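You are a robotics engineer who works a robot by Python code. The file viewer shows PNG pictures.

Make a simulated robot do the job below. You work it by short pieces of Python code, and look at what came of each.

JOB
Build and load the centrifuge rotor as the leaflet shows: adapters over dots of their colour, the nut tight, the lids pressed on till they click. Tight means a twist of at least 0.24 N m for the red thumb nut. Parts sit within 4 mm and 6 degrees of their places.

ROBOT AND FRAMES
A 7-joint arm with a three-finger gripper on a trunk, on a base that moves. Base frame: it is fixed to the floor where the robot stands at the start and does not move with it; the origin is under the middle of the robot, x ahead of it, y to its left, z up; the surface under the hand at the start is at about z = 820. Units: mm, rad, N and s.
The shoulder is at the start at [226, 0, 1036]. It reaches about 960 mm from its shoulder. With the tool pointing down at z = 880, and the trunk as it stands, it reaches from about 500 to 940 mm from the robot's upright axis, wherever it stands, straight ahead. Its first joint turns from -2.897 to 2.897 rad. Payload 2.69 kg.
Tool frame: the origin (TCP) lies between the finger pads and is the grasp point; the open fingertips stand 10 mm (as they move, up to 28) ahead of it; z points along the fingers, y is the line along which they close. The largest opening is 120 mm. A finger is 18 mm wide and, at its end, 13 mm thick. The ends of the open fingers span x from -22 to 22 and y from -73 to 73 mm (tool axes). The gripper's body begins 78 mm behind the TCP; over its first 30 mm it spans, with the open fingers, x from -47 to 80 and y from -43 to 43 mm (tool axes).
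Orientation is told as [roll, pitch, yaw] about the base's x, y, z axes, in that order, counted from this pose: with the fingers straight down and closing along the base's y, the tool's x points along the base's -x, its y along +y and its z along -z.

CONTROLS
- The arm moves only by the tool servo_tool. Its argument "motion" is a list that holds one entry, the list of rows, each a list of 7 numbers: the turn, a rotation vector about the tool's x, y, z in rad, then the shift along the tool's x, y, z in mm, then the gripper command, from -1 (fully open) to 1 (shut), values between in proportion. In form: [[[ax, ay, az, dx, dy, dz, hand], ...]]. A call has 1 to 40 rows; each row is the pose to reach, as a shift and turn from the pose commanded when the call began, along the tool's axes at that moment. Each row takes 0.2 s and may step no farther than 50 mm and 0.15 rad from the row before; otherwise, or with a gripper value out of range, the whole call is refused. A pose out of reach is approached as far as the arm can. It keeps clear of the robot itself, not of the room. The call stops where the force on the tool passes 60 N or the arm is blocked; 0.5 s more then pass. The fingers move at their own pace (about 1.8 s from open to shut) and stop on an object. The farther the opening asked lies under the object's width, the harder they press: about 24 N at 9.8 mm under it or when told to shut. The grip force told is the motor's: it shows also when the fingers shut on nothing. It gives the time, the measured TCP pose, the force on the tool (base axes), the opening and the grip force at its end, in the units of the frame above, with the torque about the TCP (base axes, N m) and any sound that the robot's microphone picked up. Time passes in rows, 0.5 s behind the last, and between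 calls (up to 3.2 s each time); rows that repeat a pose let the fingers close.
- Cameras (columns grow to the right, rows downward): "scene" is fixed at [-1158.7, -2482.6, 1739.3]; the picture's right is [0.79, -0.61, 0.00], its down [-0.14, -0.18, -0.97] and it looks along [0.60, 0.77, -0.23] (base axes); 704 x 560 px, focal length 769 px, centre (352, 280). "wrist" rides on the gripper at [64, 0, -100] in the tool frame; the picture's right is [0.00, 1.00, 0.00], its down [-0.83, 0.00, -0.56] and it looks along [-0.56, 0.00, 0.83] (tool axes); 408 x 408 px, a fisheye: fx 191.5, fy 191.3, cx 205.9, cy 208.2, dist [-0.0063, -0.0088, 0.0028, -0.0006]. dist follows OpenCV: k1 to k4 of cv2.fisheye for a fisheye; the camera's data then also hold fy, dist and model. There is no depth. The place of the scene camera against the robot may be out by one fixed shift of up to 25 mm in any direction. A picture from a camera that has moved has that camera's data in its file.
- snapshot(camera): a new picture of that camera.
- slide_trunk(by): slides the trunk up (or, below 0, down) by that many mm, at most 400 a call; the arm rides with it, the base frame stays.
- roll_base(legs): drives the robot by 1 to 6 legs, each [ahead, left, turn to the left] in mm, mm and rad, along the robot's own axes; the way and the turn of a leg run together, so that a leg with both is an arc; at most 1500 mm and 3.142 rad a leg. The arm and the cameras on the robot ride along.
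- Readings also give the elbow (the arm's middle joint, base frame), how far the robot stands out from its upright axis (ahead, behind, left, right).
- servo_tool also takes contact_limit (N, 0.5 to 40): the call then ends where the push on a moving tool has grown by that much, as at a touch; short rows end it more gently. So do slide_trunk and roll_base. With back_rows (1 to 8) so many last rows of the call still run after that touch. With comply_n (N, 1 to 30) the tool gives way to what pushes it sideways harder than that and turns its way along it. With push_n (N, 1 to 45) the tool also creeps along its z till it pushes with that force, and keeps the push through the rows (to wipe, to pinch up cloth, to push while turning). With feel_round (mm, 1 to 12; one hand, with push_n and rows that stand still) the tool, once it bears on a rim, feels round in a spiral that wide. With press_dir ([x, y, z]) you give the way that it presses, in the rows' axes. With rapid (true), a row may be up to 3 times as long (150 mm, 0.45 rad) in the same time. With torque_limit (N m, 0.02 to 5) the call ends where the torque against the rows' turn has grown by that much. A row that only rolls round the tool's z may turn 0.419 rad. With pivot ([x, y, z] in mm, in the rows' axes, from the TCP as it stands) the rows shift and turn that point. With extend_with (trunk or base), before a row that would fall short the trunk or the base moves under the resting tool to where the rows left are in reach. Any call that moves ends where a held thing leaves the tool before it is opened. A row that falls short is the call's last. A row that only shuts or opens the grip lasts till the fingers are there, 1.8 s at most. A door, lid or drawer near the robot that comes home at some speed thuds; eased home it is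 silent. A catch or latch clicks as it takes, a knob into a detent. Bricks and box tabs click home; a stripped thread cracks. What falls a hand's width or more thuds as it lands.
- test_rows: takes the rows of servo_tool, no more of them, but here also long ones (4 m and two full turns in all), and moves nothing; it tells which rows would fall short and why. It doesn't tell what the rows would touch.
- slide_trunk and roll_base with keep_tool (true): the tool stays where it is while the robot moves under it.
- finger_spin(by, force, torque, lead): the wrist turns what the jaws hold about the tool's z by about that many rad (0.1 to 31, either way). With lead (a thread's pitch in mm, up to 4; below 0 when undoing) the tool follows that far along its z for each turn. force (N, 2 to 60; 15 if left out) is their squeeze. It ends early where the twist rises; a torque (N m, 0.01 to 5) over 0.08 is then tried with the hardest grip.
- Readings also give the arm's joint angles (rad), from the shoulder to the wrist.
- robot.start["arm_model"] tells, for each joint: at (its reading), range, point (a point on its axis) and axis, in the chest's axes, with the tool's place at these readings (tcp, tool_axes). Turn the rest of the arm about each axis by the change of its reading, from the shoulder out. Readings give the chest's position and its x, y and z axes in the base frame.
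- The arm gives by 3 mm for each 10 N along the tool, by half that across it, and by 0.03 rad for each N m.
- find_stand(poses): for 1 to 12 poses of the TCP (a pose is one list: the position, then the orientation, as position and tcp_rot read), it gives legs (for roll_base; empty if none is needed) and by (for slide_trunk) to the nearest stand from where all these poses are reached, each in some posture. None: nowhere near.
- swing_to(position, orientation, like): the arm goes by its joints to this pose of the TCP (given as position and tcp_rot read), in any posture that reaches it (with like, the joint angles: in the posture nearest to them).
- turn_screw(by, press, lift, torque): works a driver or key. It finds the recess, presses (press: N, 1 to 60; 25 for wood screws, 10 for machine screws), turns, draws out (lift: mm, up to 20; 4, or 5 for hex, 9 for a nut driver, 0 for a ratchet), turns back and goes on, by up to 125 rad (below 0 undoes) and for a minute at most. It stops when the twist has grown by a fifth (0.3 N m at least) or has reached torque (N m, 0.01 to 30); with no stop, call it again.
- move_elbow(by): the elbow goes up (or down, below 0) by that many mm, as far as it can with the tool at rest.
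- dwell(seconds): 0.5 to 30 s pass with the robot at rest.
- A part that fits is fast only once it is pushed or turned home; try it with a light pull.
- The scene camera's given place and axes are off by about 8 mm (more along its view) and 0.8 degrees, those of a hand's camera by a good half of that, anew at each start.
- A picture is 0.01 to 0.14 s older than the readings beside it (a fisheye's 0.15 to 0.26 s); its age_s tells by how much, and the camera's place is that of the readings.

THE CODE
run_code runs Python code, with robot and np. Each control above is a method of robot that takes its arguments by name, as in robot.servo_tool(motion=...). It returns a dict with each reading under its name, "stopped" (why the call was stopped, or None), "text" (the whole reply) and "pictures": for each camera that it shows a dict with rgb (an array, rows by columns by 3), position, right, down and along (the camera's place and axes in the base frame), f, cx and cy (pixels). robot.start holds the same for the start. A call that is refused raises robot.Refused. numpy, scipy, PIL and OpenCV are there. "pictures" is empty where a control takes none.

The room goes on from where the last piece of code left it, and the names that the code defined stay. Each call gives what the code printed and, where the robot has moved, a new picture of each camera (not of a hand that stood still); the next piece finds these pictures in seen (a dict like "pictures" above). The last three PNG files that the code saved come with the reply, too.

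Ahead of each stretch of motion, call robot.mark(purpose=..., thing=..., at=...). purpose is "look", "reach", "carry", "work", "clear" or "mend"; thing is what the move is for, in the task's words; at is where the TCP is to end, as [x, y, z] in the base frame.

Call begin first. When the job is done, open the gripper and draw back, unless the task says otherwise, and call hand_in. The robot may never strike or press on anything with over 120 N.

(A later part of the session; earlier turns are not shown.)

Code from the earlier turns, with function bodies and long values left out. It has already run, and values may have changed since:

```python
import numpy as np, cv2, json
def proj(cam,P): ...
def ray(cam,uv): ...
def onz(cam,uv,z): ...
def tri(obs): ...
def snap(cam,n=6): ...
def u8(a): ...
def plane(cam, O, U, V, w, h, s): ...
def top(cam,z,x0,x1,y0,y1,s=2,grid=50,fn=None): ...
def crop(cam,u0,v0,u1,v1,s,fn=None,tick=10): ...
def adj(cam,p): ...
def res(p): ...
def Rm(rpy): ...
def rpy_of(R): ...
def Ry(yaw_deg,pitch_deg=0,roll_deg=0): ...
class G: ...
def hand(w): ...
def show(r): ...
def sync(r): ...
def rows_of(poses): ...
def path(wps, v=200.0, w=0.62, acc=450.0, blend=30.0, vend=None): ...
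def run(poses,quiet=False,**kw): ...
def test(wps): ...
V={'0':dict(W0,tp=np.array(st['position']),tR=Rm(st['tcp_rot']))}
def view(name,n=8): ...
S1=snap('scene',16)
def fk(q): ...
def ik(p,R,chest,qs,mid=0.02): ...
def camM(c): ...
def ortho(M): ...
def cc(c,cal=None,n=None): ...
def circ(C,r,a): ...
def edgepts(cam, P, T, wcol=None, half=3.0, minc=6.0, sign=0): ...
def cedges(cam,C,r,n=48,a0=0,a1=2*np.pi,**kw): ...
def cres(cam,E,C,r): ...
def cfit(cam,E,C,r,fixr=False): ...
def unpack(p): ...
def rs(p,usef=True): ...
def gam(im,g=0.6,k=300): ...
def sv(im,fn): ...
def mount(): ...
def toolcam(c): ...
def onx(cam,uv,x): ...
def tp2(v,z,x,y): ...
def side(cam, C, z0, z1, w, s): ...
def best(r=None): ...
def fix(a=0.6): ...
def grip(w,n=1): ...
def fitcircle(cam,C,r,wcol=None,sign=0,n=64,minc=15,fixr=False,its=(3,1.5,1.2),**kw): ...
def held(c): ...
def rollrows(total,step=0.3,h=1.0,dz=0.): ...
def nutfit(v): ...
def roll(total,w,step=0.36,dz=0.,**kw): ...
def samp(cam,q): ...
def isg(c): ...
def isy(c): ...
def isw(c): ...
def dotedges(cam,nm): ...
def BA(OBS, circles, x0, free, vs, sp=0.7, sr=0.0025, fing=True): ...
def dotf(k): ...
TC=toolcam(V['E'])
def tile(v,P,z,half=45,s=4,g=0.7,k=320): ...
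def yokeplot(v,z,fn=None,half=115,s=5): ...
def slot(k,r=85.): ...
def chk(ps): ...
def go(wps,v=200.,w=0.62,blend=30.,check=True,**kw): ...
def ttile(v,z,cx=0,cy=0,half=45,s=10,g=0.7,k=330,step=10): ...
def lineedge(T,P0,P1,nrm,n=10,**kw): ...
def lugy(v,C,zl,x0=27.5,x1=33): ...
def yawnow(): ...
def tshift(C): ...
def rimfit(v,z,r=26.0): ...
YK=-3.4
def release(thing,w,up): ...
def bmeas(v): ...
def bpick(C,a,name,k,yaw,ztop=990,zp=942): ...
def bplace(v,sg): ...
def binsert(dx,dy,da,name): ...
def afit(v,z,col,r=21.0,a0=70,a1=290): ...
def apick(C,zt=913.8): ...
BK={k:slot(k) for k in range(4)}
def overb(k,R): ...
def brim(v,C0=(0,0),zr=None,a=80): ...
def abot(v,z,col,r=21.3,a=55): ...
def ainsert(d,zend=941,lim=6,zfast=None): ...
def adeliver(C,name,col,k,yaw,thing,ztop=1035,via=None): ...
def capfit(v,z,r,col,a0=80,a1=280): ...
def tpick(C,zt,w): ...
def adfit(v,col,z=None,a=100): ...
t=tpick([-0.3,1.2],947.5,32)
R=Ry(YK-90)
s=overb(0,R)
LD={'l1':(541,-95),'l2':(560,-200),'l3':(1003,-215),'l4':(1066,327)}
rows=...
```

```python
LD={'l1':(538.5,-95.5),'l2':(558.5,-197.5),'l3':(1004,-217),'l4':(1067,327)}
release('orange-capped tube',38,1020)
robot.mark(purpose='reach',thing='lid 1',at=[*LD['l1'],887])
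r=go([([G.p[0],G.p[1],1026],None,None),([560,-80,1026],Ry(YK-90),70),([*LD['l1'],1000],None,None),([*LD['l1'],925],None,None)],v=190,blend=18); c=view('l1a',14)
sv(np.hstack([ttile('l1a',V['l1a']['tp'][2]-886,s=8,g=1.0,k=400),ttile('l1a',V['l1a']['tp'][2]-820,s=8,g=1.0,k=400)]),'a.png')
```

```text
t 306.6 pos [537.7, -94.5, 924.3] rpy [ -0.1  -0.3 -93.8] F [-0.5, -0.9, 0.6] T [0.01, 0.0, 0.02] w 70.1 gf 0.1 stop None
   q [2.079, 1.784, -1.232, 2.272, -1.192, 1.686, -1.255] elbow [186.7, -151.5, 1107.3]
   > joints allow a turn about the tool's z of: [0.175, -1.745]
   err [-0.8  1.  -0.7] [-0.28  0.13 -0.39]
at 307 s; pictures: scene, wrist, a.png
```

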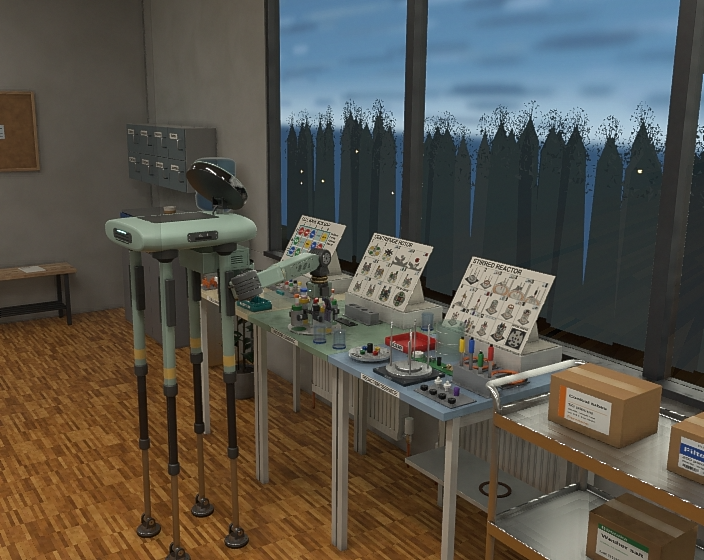

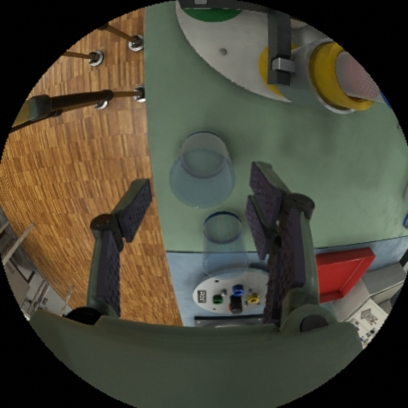

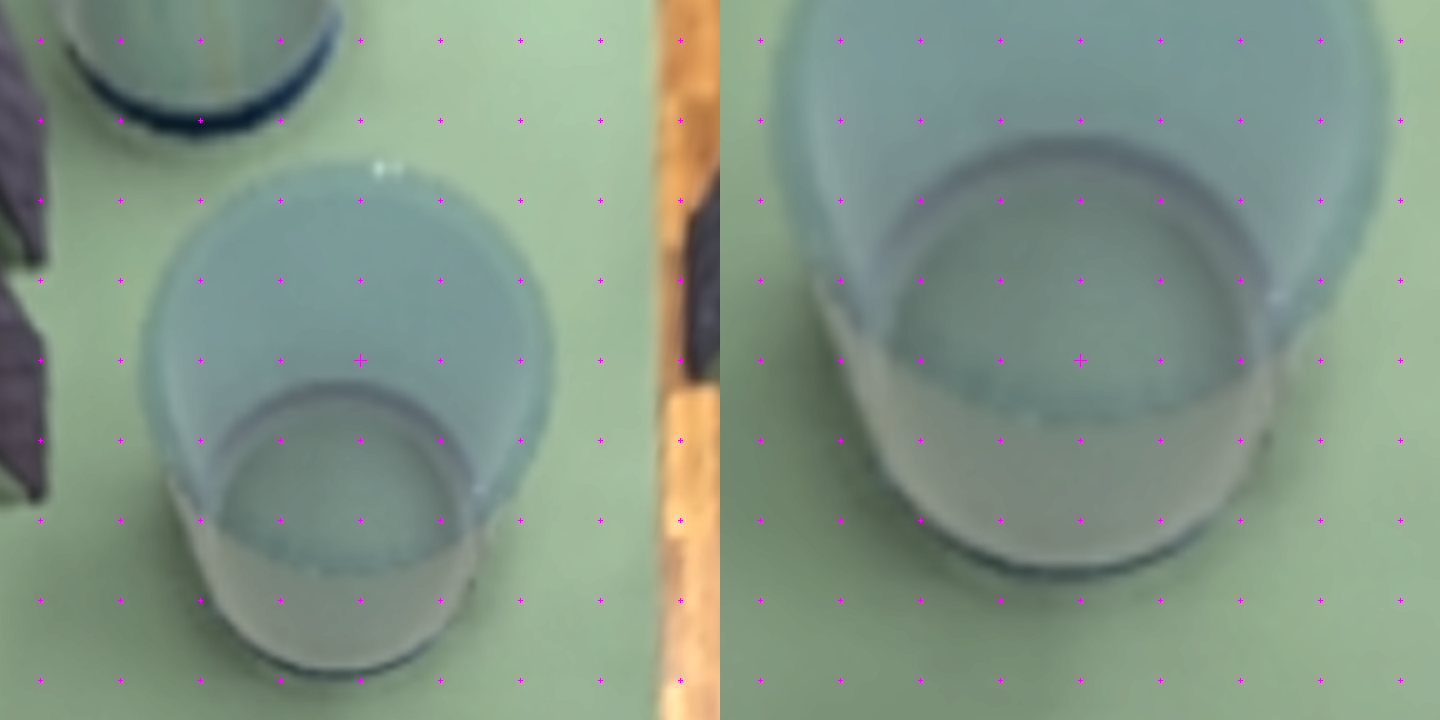

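```python
def lidfit(v,z,r=25.9,a0=0,a1=360,fixr=False):
    T=held(V[v]); Co,ro,E,e=fitcircle(T,[0,0.5,z],r,[1.5,0.5,-1.8],1,its=(3.5,1.5,1.2),minc=5,a0=np.radians(a0),a1=np.radians(a1),fixr=fixr)
    print(v,'lid top',Co.round(2),round(ro,2),len(E),round(e,2)); return Co,ro
C,ro=lidfit('l1a',V['l1a']['tp'][2]-886)
def lpick(C,zt=887,w=62):
    fix(0.4); t=tshift([C[0],C[1]-0.5])
    go([([t[0],t[1],G.p[2]-12],Ry(yawnow()),None),([t[0],t[1],zt],None,w)],v=80,blend=6,quiet=True); grip(0); return t
t=lpick([0.9,1.55]); c=view('l1g',8)
BK[2]=np.array([548.7,82.3]); BK[0]=np.array([717.8,70.6]); BK[1]=np.array([639.6,160.2]); BK[3]=np.array([629.8,-9.3])
R=Ry(YK-90); s=overb(2,R); robot.mark(purpose='carry',thing='lid 1',at=[*s,981])
go([([t[0],t[1],960],None,None),([545,-10,1058],None,None),([s[0],s[1],1062],R,None),([s[0],s[1],1004],None,None)],v=160,blend=16); c=view('l1p',14)
sv(ttile('l1p',V['l1p']['tp'][2]-914,cx=5,half=50,s=10,g=0.8,k=360),'a.png')
```

```text
l1a lid top [ 0.96  1.63 38.3 ] 25.91 62 0.09
t 309.5 pos [539.1, -95.3, 887.9] rpy [ -0.1   0.  -93.7] F [-1.1, 0.9, 0.3] T [0.03, -0.02, 0.01] w 51.2 gf 23.6 stop None
   q [2.075, 1.74, -1.321, 2.306, -1.278, 1.641, -1.246] elbow [183.5, -154.8, 1090.2]
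   > mean force: [-0.06, 0.12, 0.06]
   > joints allow a turn about the tool's z of: [0.524, -1.745]
   err [ 0.1 -1.   0.9] [ 0.01  0.11 -0.2 ]
t 312.7 pos [547.7, 83.6, 1004.7] rpy [ -0.1   0.  -93.7] F [-0.6, 0.8, -2.0] T [-0.01, -0.02, 0.01] w 51.2 gf 23.7 stop None
   q [1.754, 1.918, -0.881, 2.402, -0.824, 1.724, -0.677] elbow [294.2, -163.3, 1160.2]
   > joints allow a turn about the tool's z of: [0.0, -2.443]
   err [-0.5  1.3  0.7] [ 0.01  0.11 -0.34]
at 313 s; pictures: scene, wrist, a.png
```

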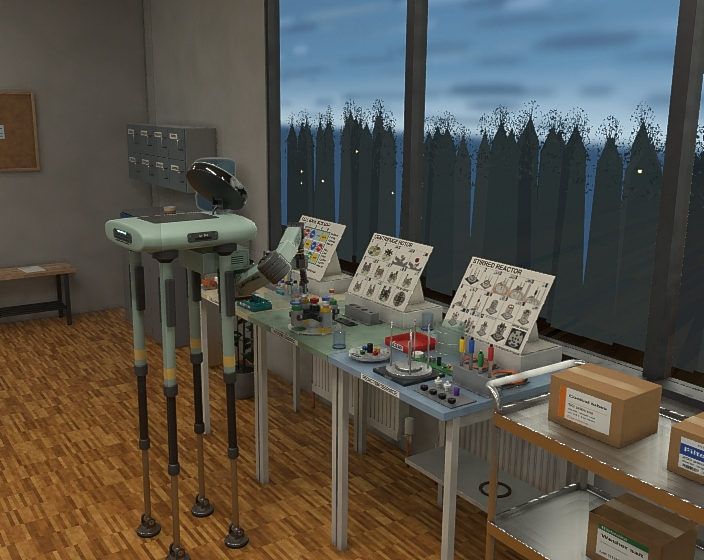

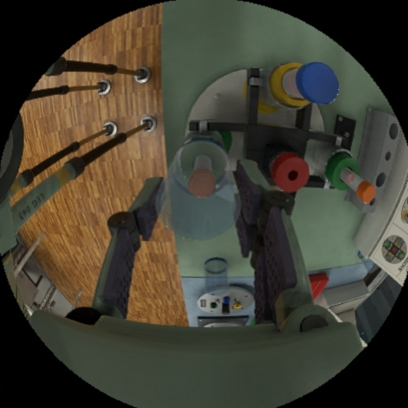

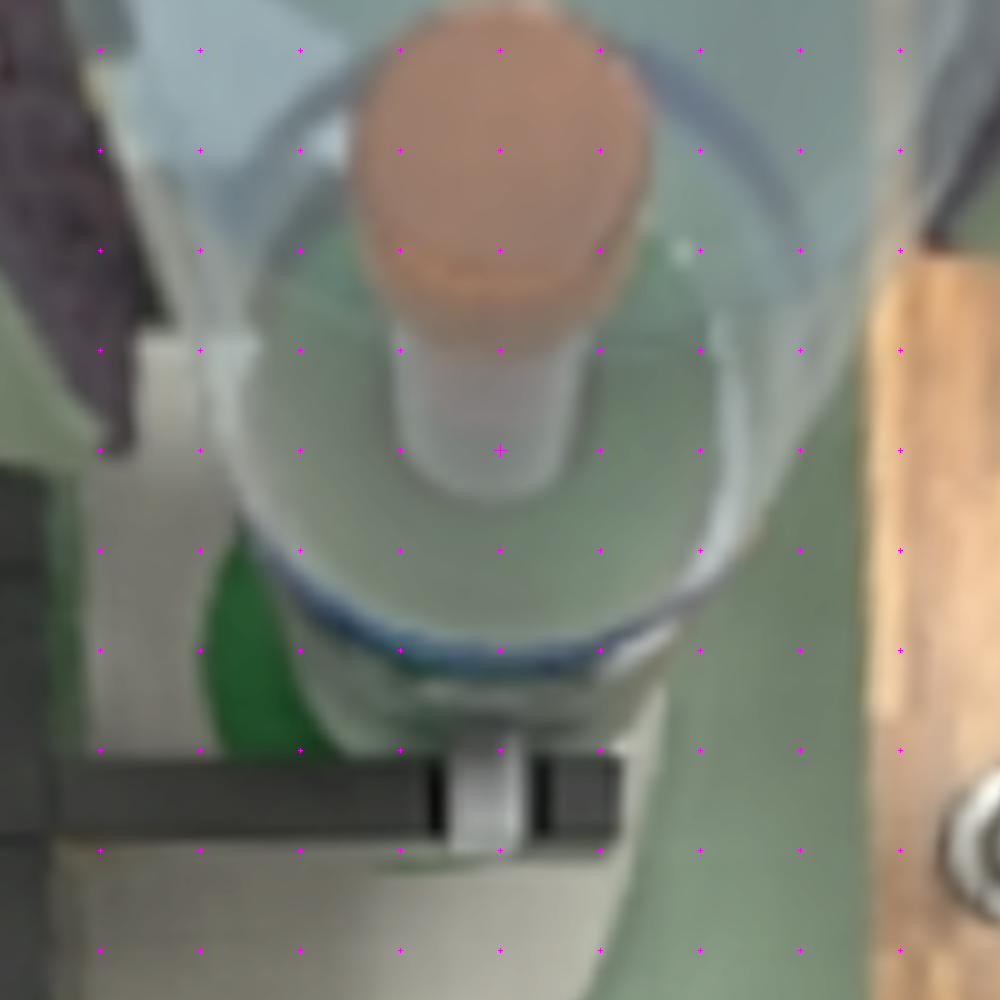

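```python
def ringfit(v,z,a=50,r=26.4):
    T=held(V[v]); C,_,E,e=fitcircle(T,[1,0.5,z],r,[1,0.6,-0.3],1,its=(2,1.2,1),minc=5,fixr=True,a0=np.radians(-a),a1=np.radians(a)); print(v,'ring',C.round(2),len(E),round(e,2)); return C
ringfit('l1a',104.3); ringfit('l1g',67.3); ringfit('l1p',67.3)
lidfit('l1g',1.3,a0=-60,a1=60,fixr=True); lidfit('l1g',1.3,a0=120,a1=240,fixr=True);lidfit('l1p',1.3,a0=120,a1=240,fixr=True)
brim('l1p',a=60)
print('o2p'); Cb=brim('o2p',(3,-1),a=110)
def overlay(v,z,circs,**kw):
    im=ttile(v,z,**kw); cx=kw.get('cx',0); cy=kw.get('cy',0); half=kw.get('half',45); s=kw.get('s',10)
    for C,r,col in circs:
        P=circ(C,r,np.linspace(0,2*np.pi,90)); P=TC['position']+(P-TC['position'])*((z-TC['position'][2])/(P[:,2:]-TC['position'][2]))
        for p in P: cv2.circle(im,(int(round((half-(p[1]-cy))*s)),int(round((half+(p[0]-cx))*s))),1,col,-1)
    return im
sv(np.hstack([ttile('o2p',V['o2p']['tp'][2]-896.5,cx=10,half=40,s=9,g=0.8,k=360),ttile('l1p',V['l1p']['tp'][2]-896.5,cx=10,half=40,s=9,g=0.8,k=360)]),'a.png')
sv(overlay('l1p',90.7,[([0.4,1,90.7],25.9,(255,0,0))],cx=12,half=34,s=15,g=0.9,k=450),'b.png')
```

```text
l1a ring [  1.59   1.63 104.3 ] 56 0.13
l1g ring [ 1.14  0.13 67.3 ] 60 0.2
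l1p ring [ 2.17  1.55 67.3 ] 43 0.27
l1g lid top [ 0.57 -0.05  1.3 ] 25.9 18 0.11
l1g lid top [-0.66 -0.21  1.3 ] 25.9 47 0.17
l1p lid top [-0.84 -0.26  1.3 ] 25.9 52 0.14
l1p rim outer [ 0.28  1.43 90.7 ] 30 0.27 inner [ 0.95  1.41 90.7 ] 37 0.26
o2p
o2p rim outer [  1.62  -1.61 151.6 ] 33 0.11 inner [ 2.330e+00 -1.400e-01  1.516e+02] 50 0.31
at 313 s; pictures: a.png, b.png
```

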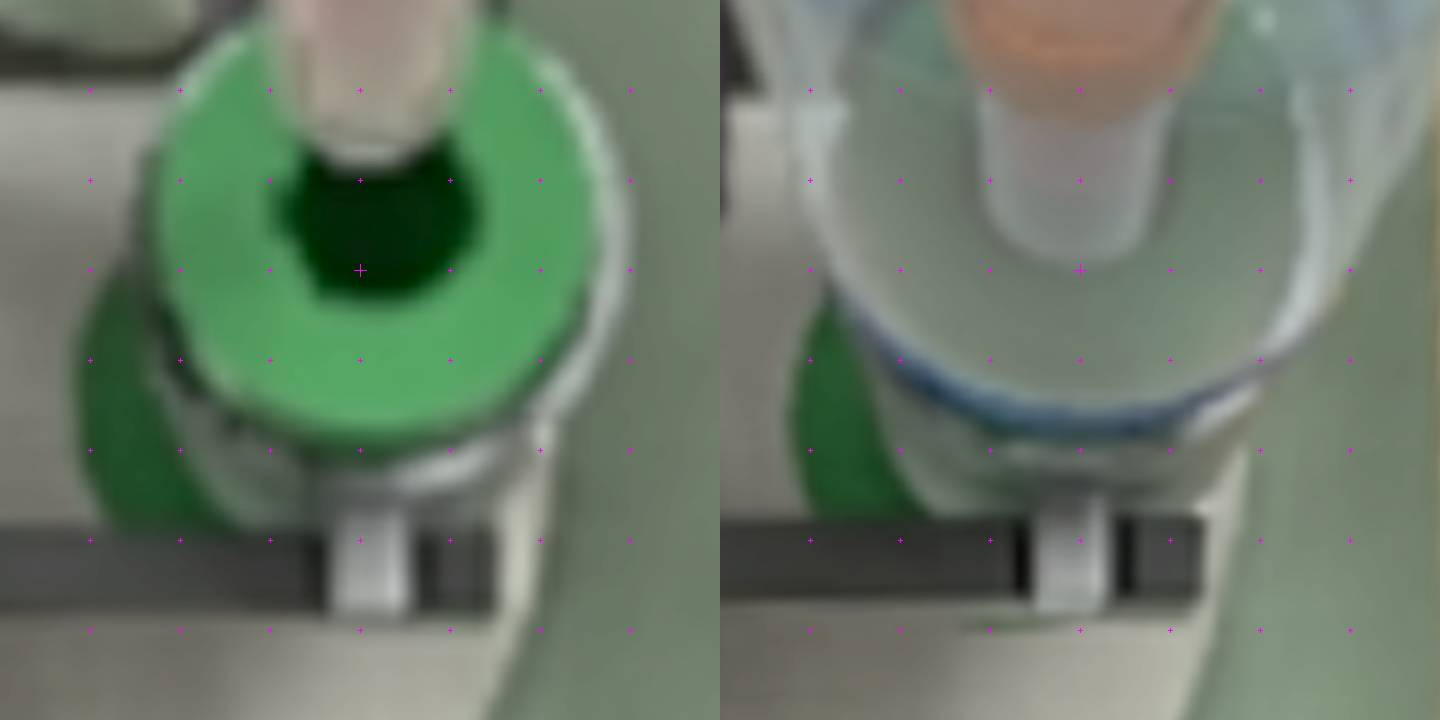

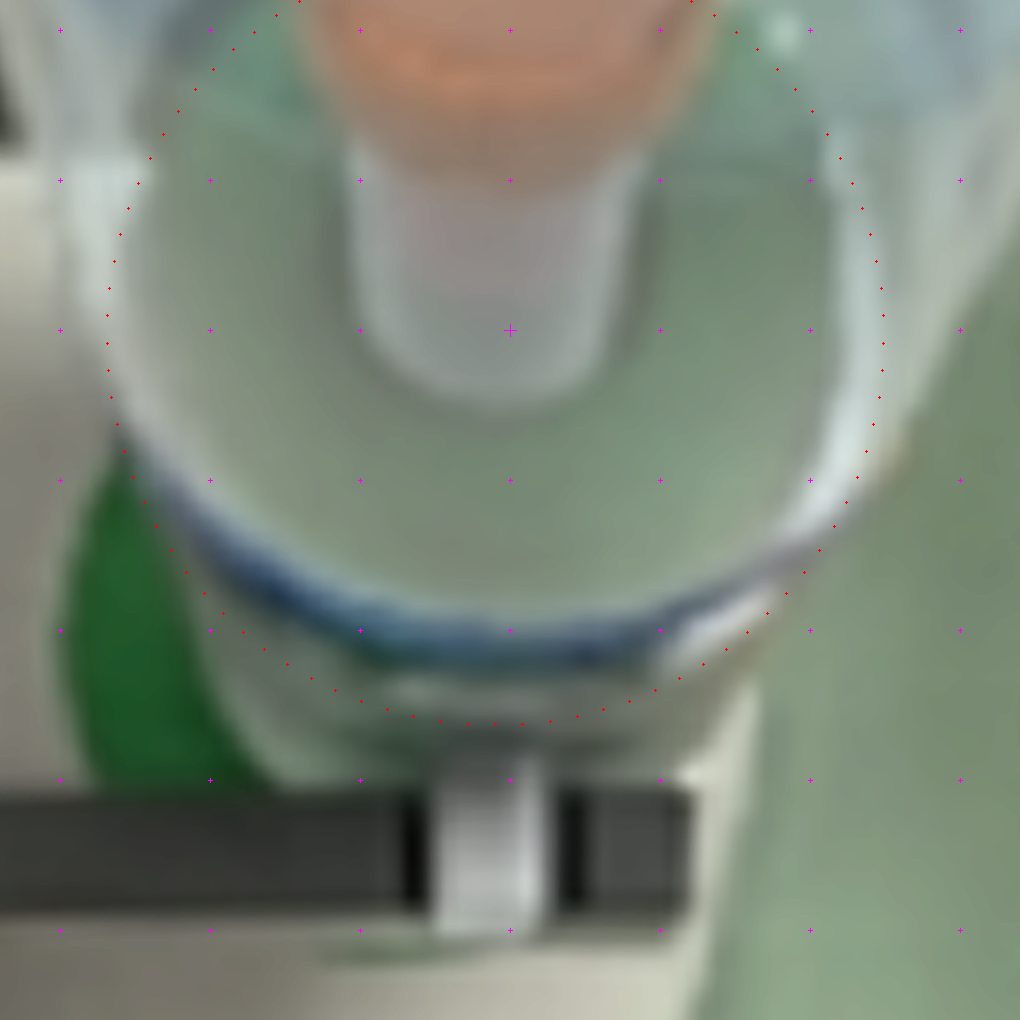

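```python
r=ainsert([-0.1,1.0],zend=974,lim=5); c=view('l1t',10)
sv(ttile('l1t',V['l1t']['tp'][2]-914,cx=5,half=50,s=10,g=0.8,k=360),'a.png')
```

```text
t 314.8 pos [548.5, 81.2, 980.5] rpy [  0.    0.  -93.7] F [0.7, -0.4, 0.0] T [0.01, 0.0, -0.02] w 50.9 gf 23.7 stop stopped in row 7: the force on the tool changed by as much as was asked; the commanded pose now lies on the row's line, as far along as the tool got
   q [1.756, 1.888, -0.937, 2.449, -0.881, 1.691, -0.667] elbow [290.8, -164.2, 1148.6]
   > joints allow a turn about the tool's z of: [0.175, -2.443]
   > heard: snap
   > stopped in row 7: the force on the tool changed by as much as was asked; the commanded pose now lies on the row's line, as far along as the tool got
   err [0. 0. 0.] [0. 0. 0.]
at 315 s; pictures: scene, wrist, a.png
```

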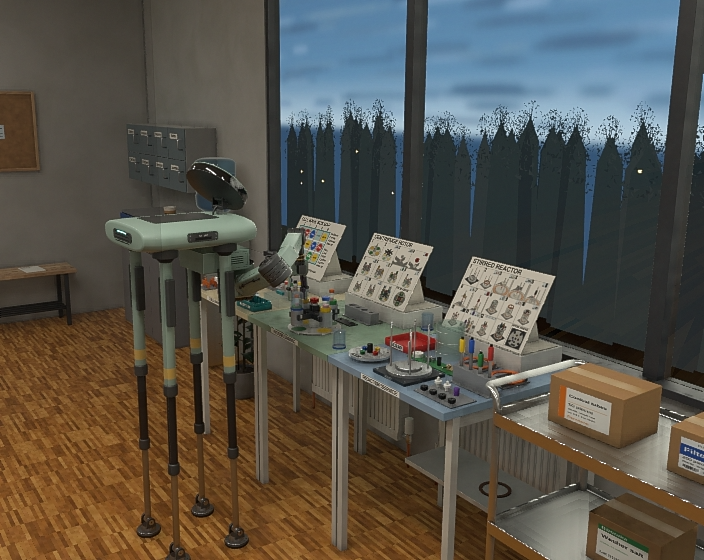

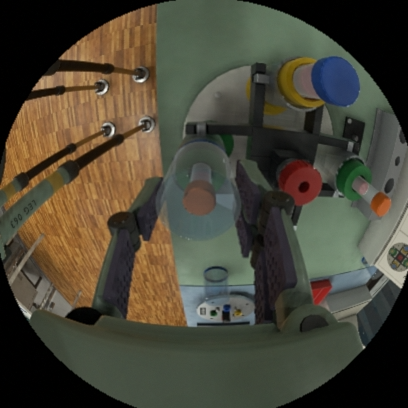

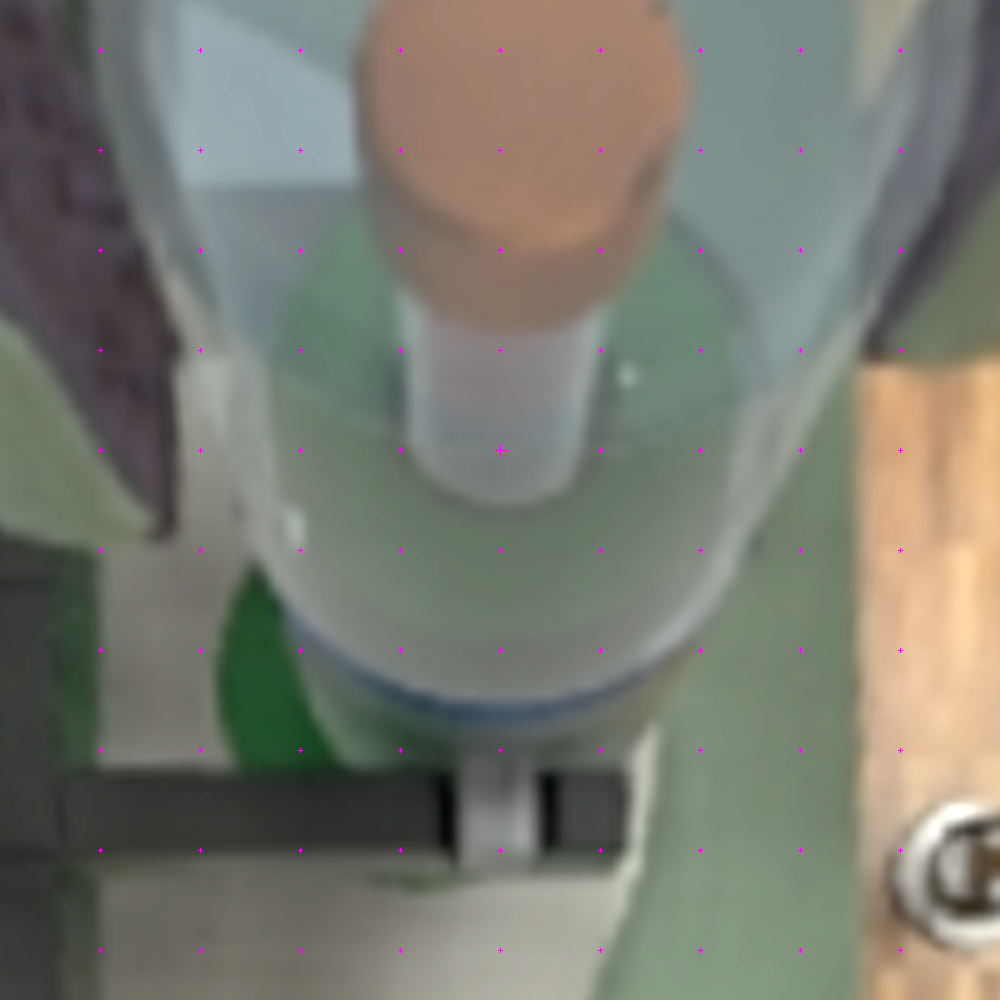

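```python
def presscheck(name,thing):
    p=G.p.copy(); R=G.R.copy(); robot.mark(purpose='work',thing=thing,at=list(p))
    r1=run([(p+[0,0,-2.5],R,1.0),(p+[0,0,-4.5],R,1.0)])
    r2=run([(p+[0,0,0],R,1.0),(p+[0,0,3],R,1.0),(p+[0,0,3],R,1.0),(p+[0,0,3],R,1.0)]); c=view(name+'u',8)
    sv(np.hstack([gam(crop(V[name+k],165,110,235,190,9,tick=10),0.7,330) for k in 'tu']),'a.png')
    return p,R,r2
p,R,r2=presscheck('l1','lid 1')
```

```text
t 315.3 pos [550.1, 81.9, 981.4] rpy [ -0.1  -0.1 -93.9] F [-0.8, -2.2, 11.0] T [-0.06, 0.05, -0.09] w 50.9 gf 23.0 stop None
   q [1.751, 1.89, -0.941, 2.447, -0.881, 1.689, -0.661] elbow [293.0, -165.7, 1152.5]
   > joints allow a turn about the tool's z of: [0.175, -2.443]
   err [1.6 0.7 5.4] [-0.11  0.12 -0.11]
t 316.2 pos [549.7, 84.2, 983.1] rpy [ -0.1   0.  -93.7] F [0.9, 0.2, -2.2] T [0.0, -0.01, -0.04] w 50.9 gf 23.3 stop None
   q [1.751, 1.892, -0.93, 2.443, -0.873, 1.695, -0.665] elbow [290.8, -162.3, 1149.8]
   > mean force: [0.48, -0.46, -2.62]
   > joints allow a turn about the tool's z of: [0.175, -2.443]
   err [ 1.2  3.  -0.4] [0.01 0.11 0.  ]
at 316 s; pictures: scene, wrist, a.png
```

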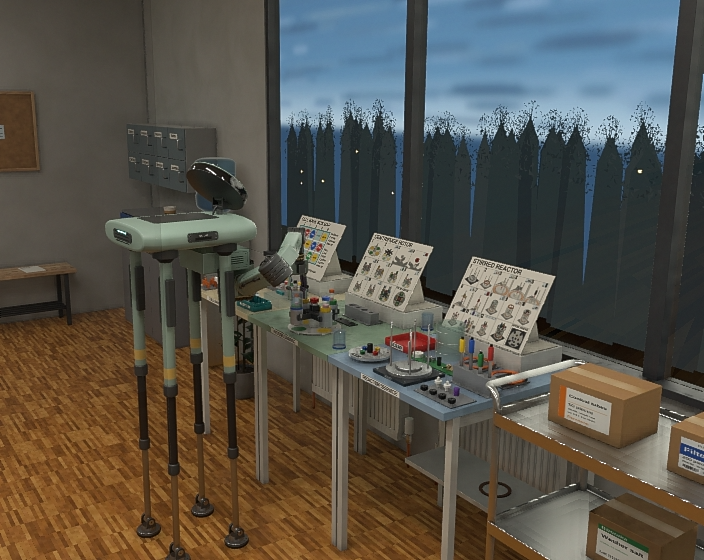

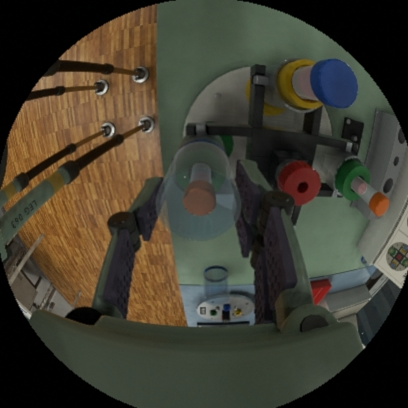

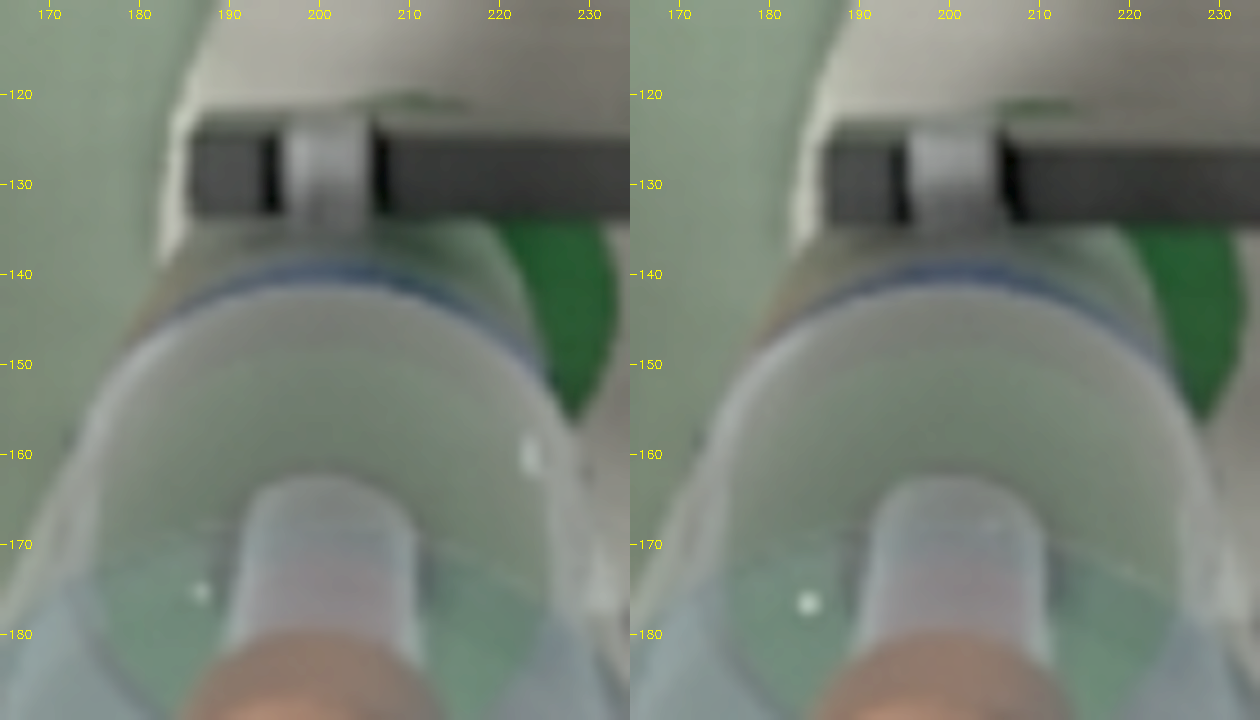

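```python
def setback(p,R,thing,w=66):
    r=run([(p+[0,0,0.5],R,1.0),(p+[0,0,-0.3],R,1.0)],quiet=True); print('F',r['force'])
    release(thing,w,1025)
setback(p,R,'lid 1')
robot.mark(purpose='reach',thing='lid 2',at=[*LD['l2'],887])
r=go([([G.p[0],G.p[1],1030],None,None),([553,-60,1028],Ry(YK-90),70),([*LD['l2'],985],None,None),([*LD['l2'],925],None,None)],v=190,blend=16); c=view('l2a',14)
C,ro=lidfit('l2a',V['l2a']['tp'][2]-886); sv(ttile('l2a',C[2],s=6,g=1.0,k=400),'a.png')
```

```text
F [0.0, 0.1, -2.5]
t 320.6 pos [562.1, -195.2, 926.0] rpy [  0.1   0.1 -93.3] F [-0.5, 1.2, 0.5] T [-0.03, -0.02, 0.0] w 69.1 gf 0.0 stop None
   q [2.019, 1.787, -1.332, 1.967, -1.274, 1.7, -1.522] elbow [202.7, -156.5, 1103.8]
   > joints allow a turn about the tool's z of: [1.047, -1.396]
   err [3.6 2.3 1. ] [ 0.05 -0.12  0.12]
l2a lid top [-1.52 -2.89 40.  ] 26.01 45 0.23
at 321 s; pictures: scene, wrist, a.png
```

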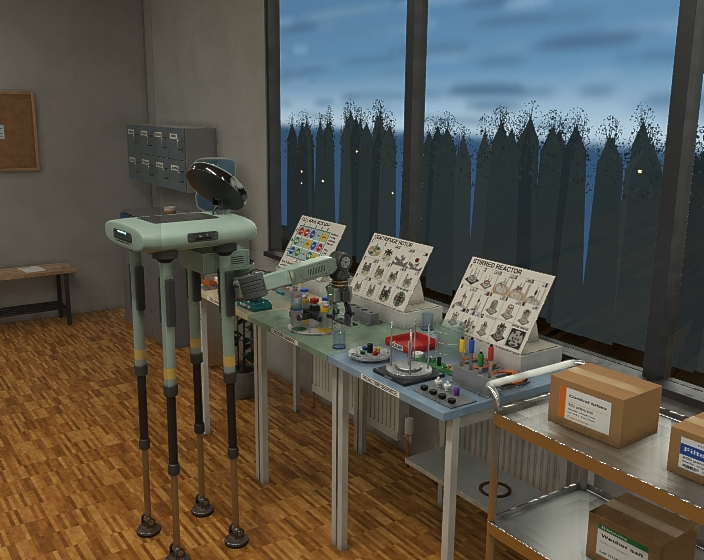

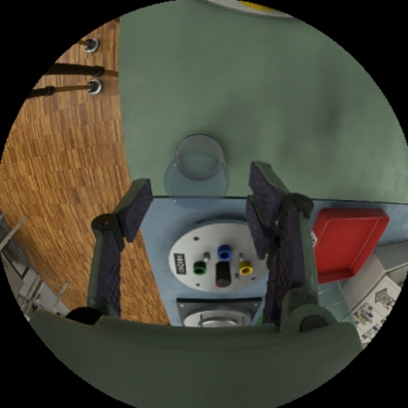

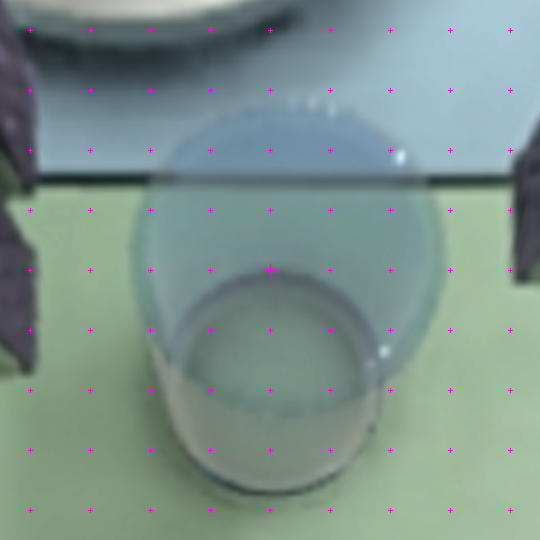

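```python
t=lpick([-1.8,-2.9]); c=view('l2g',8)
R=Ry(YK-90); s=overb(3,R); robot.mark(purpose='carry',thing='lid 2',at=[*s,981])
go([([t[0],t[1],960],None,None),([600,-100,1054],None,None),([s[0],s[1],1058],R,None),([s[0],s[1],1006],None,None)],v=160,blend=16); c=view('l2p',14)
ringfit('l2a',106); ringfit('l2g',67.3); ringfit('l2p',67.3); brim('l2p',a=60); brim('t1p',(0,2),a=100)
sv(ttile('l2p',V['l2p']['tp'][2]-914,cx=5,half=45,s=11,g=0.8,k=360),'a.png')
```

```text
t 322.8 pos [557.8, -198.4, 888.4] rpy [  0.    0.  -93.3] F [-0.4, -1.0, 0.0] T [-0.03, 0.0, -0.02] w 51.1 gf 22.9 stop None
   q [2.03, 1.742, -1.398, 2.002, -1.344, 1.656, -1.52] elbow [204.4, -162.9, 1084.1]
   > mean force: [0.14, -0.21, 0.41]
   > joints allow a turn about the tool's z of: [1.745, -1.396]
   err [ 1.9 -0.1  1.4] [0.   0.   0.01]
t 326.1 pos [630.8, -9.6, 1005.1] rpy [ -0.1   0.  -93.3] F [0.8, -0.4, -0.9] T [-0.01, -0.01, -0.01] w 51.1 gf 23.5 stop None
   q [1.688, 1.901, -1.103, 2.107, -1.038, 1.775, -0.962] elbow [318.6, -163.9, 1150.4]
   > joints allow a turn about the tool's z of: [0.175, -2.094]
   err [ 1.5 -0.3 -0.9] [0.01 0.11 0.07]
l2a ring [  1.46   1.15 106.  ] 29 0.3
l2g ring [ 2.05  0.54 67.3 ] 63 0.12
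l2p ring [ 3.17  1.99 67.3 ] 61 0.24
l2p rim outer [1.13e+00 2.00e-02 9.11e+01] 36 0.09 inner [ 1.83  0.87 91.1 ] 36 0.2
t1p rim outer [  0.54   2.11 146.3 ] 44 0.11 inner [  0.25   1.89 146.3 ] 50 0.13
at 326 s; pictures: scene, wrist, a.png
```

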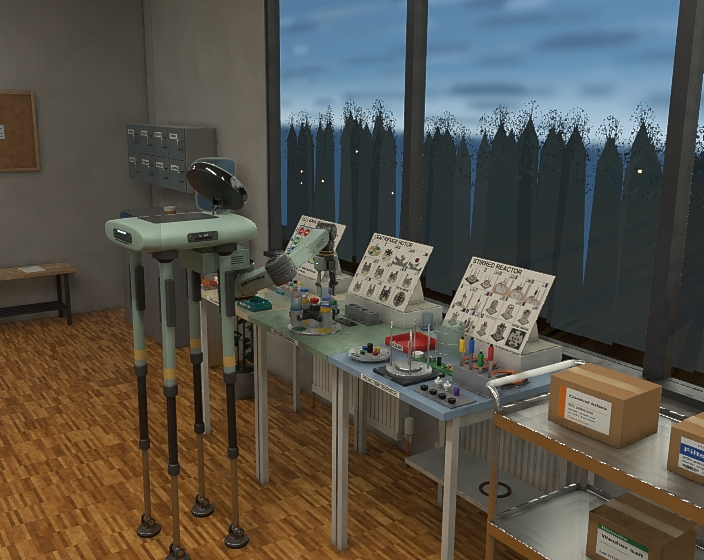

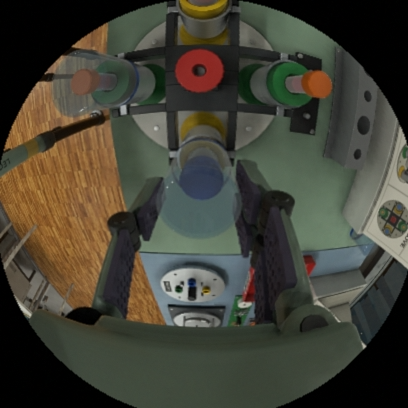

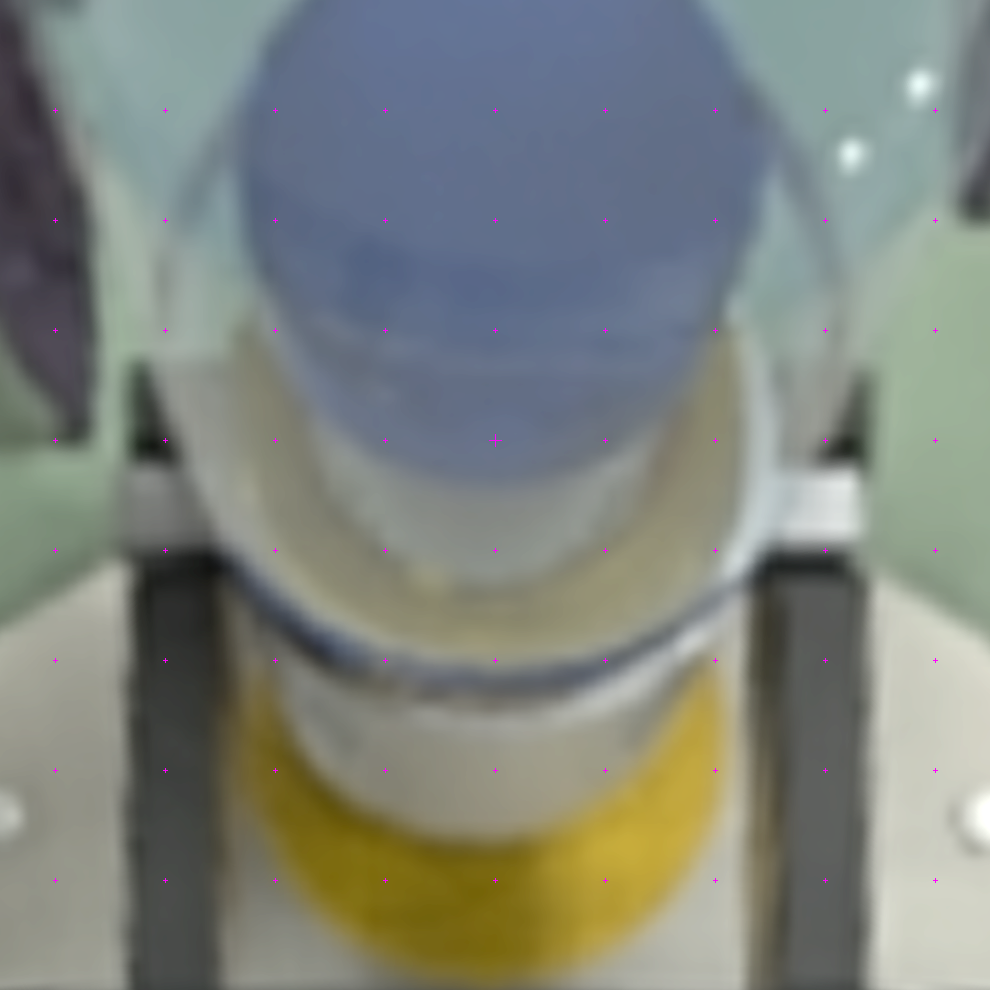

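```python
r=ainsert([-0.5,-0.4],zend=973,lim=10); c=view('l2t',8)
def pullcheck(name,thing):
    p=G.p.copy(); R=G.R.copy(); robot.mark(purpose='work',thing=thing,at=list(p))
    r2=run([(p+[0,0,3.5],R,1.0)]*4); c=view(name+'u',8)
    sv(np.hstack([gam(crop(V[name+k],155,105,245,225,7,tick=10),0.7,330) for k in 'tu']),'a.png')
    return p,R,r2
if 'snap' in r['text']: p,R,r2=pullcheck('l2','lid 2')
```

```text
t 328.1 pos [629.1, -9.2, 981.0] rpy [  0.1   0.  -93.3] F [-0.2, 0.2, 1.2] T [-0.01, -0.06, -0.01] w 51.1 gf 23.1 stop stopped in row 7: the force on the tool changed by as much as was asked; the commanded pose now lies on the row's line, as far along as the tool got
   q [1.696, 1.868, -1.141, 2.152, -1.084, 1.744, -0.951] elbow [315.9, -168.3, 1137.7]
   > joints allow a turn about the tool's z of: [0.349, -2.094]
   > heard: snap
   > stopped in row 7: the force on the tool changed by as much as was asked; the commanded pose now lies on the row's line, as far along as the tool got
   err [0. 0. 0.] [0. 0. 0.]
t 329.0 pos [630.3, -9.6, 983.1] rpy [ -0.1  -0.1 -93.2] F [-0.8, -0.3, -3.1] T [-0.07, -0.01, -0.02] w 51.1 gf 23.4 stop None
   q [1.693, 1.873, -1.138, 2.145, -1.079, 1.747, -0.951] elbow [317.7, -168.2, 1139.6]
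   > mean force: [-0.25, -1.27, -2.8]
   > joints allow a turn about the tool's z of: [0.349, -2.094]
   err [ 1.2 -0.4 -1.4] [-0.1   0.24  0.11]
at 329 s; pictures: scene, wrist, a.png
```

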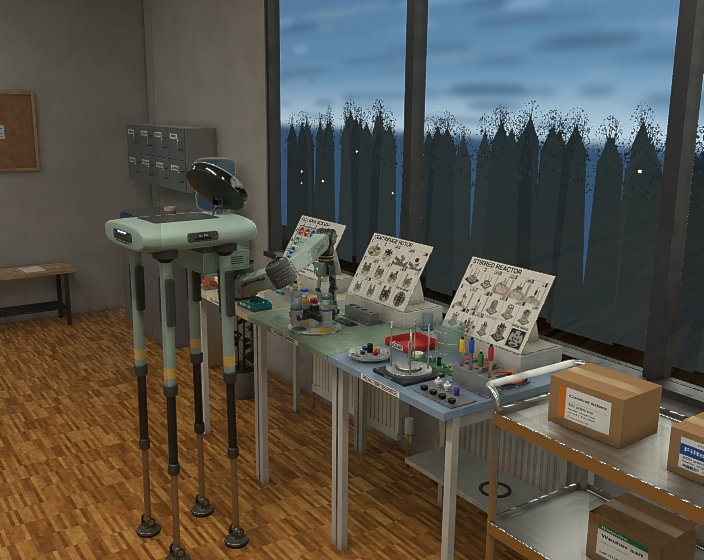

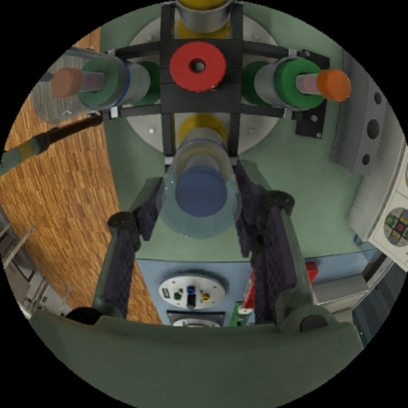

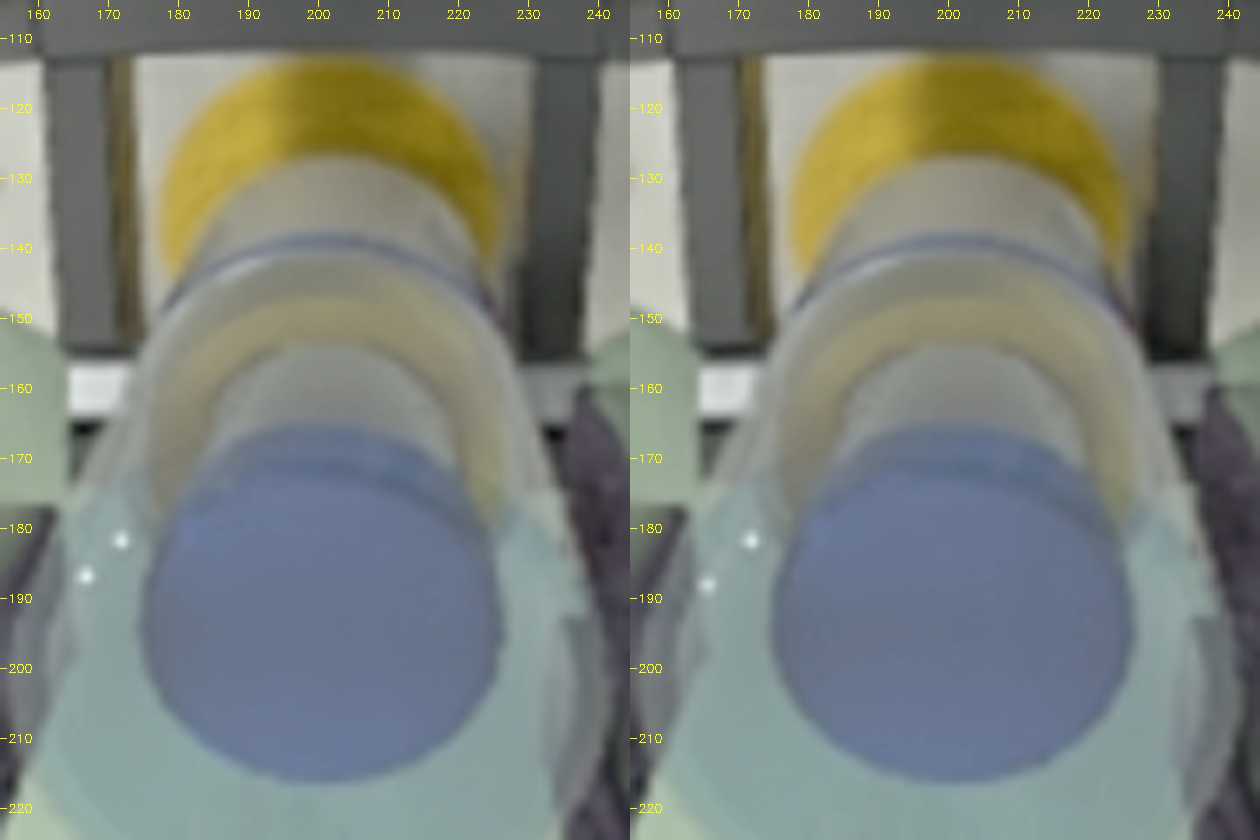

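```python
setback(p+[0,0,-0.7],R,'lid 2')
robot.mark(purpose='reach',thing='lid 3',at=[*LD['l4'],887])
r=go([([G.p[0],G.p[1],1032],None,None),([760,140,1032],None,None),([880,299,985],Ry(YK),62)],v=190,blend=18)
def rollb(leg):
    c0=np.array(G.last['chest position']); a0=np.array(G.last['chest axes']).T; pc=G.p.copy(); Rc=G.R.copy()
    r=robot.roll_base(legs=[leg]); G.last=r
    c1=np.array(r['chest position']); a1=np.array(r['chest axes']).T; D=ortho(a1@a0.T)
    G.p=c1+D@(pc-c0); G.R=D@Rc; show(r); print(r['chest position'],r['robot x, y, heading'],'err',(np.array(r['position'])-G.p).round(1)); fix(0.5); return r
r=rollb([70,30,0]); c=view('l4f',12)
sv(gam(top(cc(c),886,930,1130,230,400,5,10),0.8,340),'a.png')
test([(np.array([1067,328,930]),Ry(YK)),(np.array([1067,328,887]),Ry(YK))])
```

```text
F [-0.4, -1.1, 2.5]
t 335.1 pos [880.4, 300.6, 983.3] rpy [-0.2  0.4 -3.4] F [0.0, 0.3, -0.4] T [-0.04, 0.01, 0.0] w 61.9 gf 0.1 stop None
   q [0.483, 1.85, -1.377, 1.363, -1.328, 1.817, -2.147] elbow [646.9, 40.0, 1127.1]
   > joints allow a turn about the tool's z of: [5.236, -0.873]
   err [ 0.4  1.6 -1.7] [-0.15  0.41  0.02]
t 336.4 pos [951.3, 330.5, 982.9] rpy [-0.2  0.2 -3.6] F [-0.2, -1.5, 0.4] T [-0.02, 0.01, 0.0] w 61.9 gf 0.1 stop None
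   q [0.483, 1.85, -1.377, 1.363, -1.328, 1.815, -2.143] elbow [719.6, 68.6, 1126.4]
[296.7, 200.2, 1020.6] [171.1, 198.9, -0.001] err [ 0.5  2.  -3.8]
every row is in reach
at 336 s; pictures: scene, wrist, a.png
```

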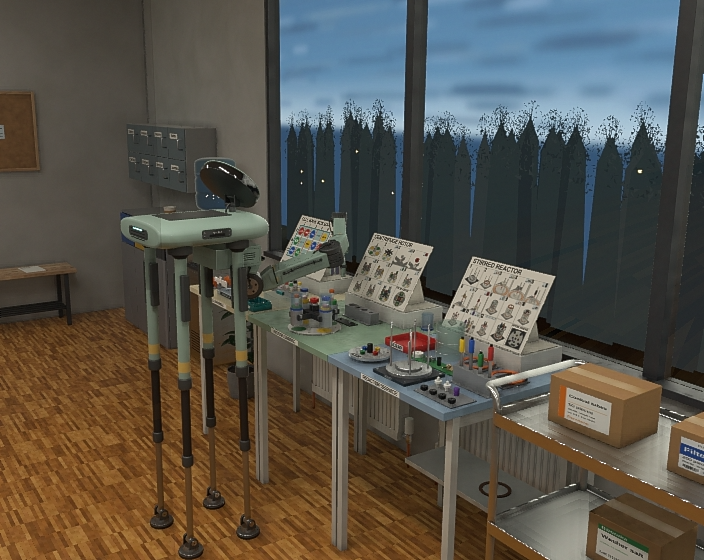

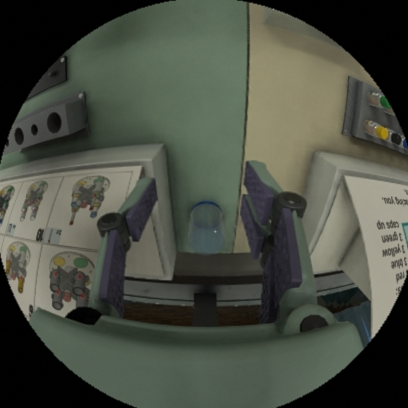

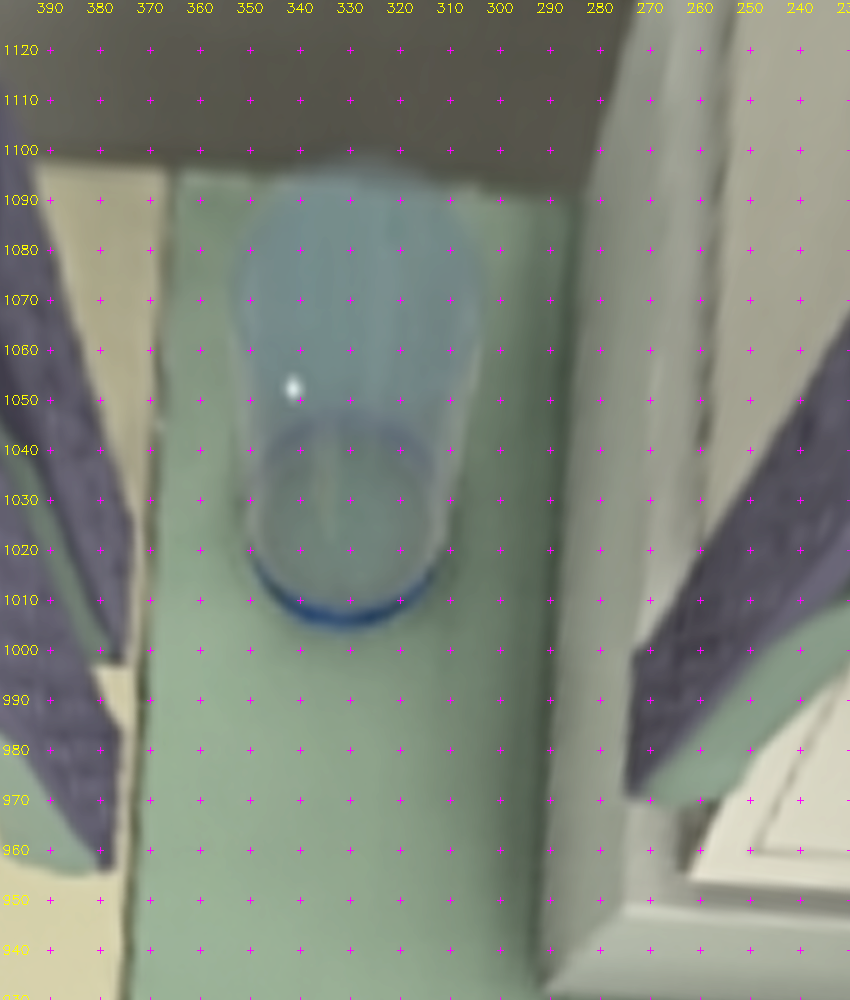

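```python
r=go([([1071,329.5,945],Ry(YK),64),([1071,329,922],None,None)],v=110,blend=14); c=view('l4a',14)
C,ro=lidfit('l4a',V['l4a']['tp'][2]-886); ringfit('l4a',V['l4a']['tp'][2]-820); sv(ttile('l4a',C[2],s=7,half=65,g=1.0,k=400),'a.png')
sv(gam(crop(snap('scene'),290,205,400,325,9),0.8,290),'b.png')
```

```text
t 338.8 pos [1070.9, 330.1, 920.6] rpy [-0.3  0.1 -3.6] F [0.2, -0.4, -0.1] T [-0.05, 0.03, -0.02] w 63.8 gf 0.1 stop None
   q [0.169, 1.765, -1.527, 0.709, -1.48, 1.751, -2.529] elbow [749.5, 176.0, 1088.3]
   > joints allow a turn about the tool's z of: [5.585, -0.349]
   err [-0.1  1.1 -1.4] [-0.28  0.13 -0.21]
l4a lid top [-0.75 -2.62 34.6 ] 26.2 49 0.13
l4a ring [  0.34  -2.58 100.6 ] 51 0.22
at 339 s; pictures: scene, wrist, a.png, b.png
```

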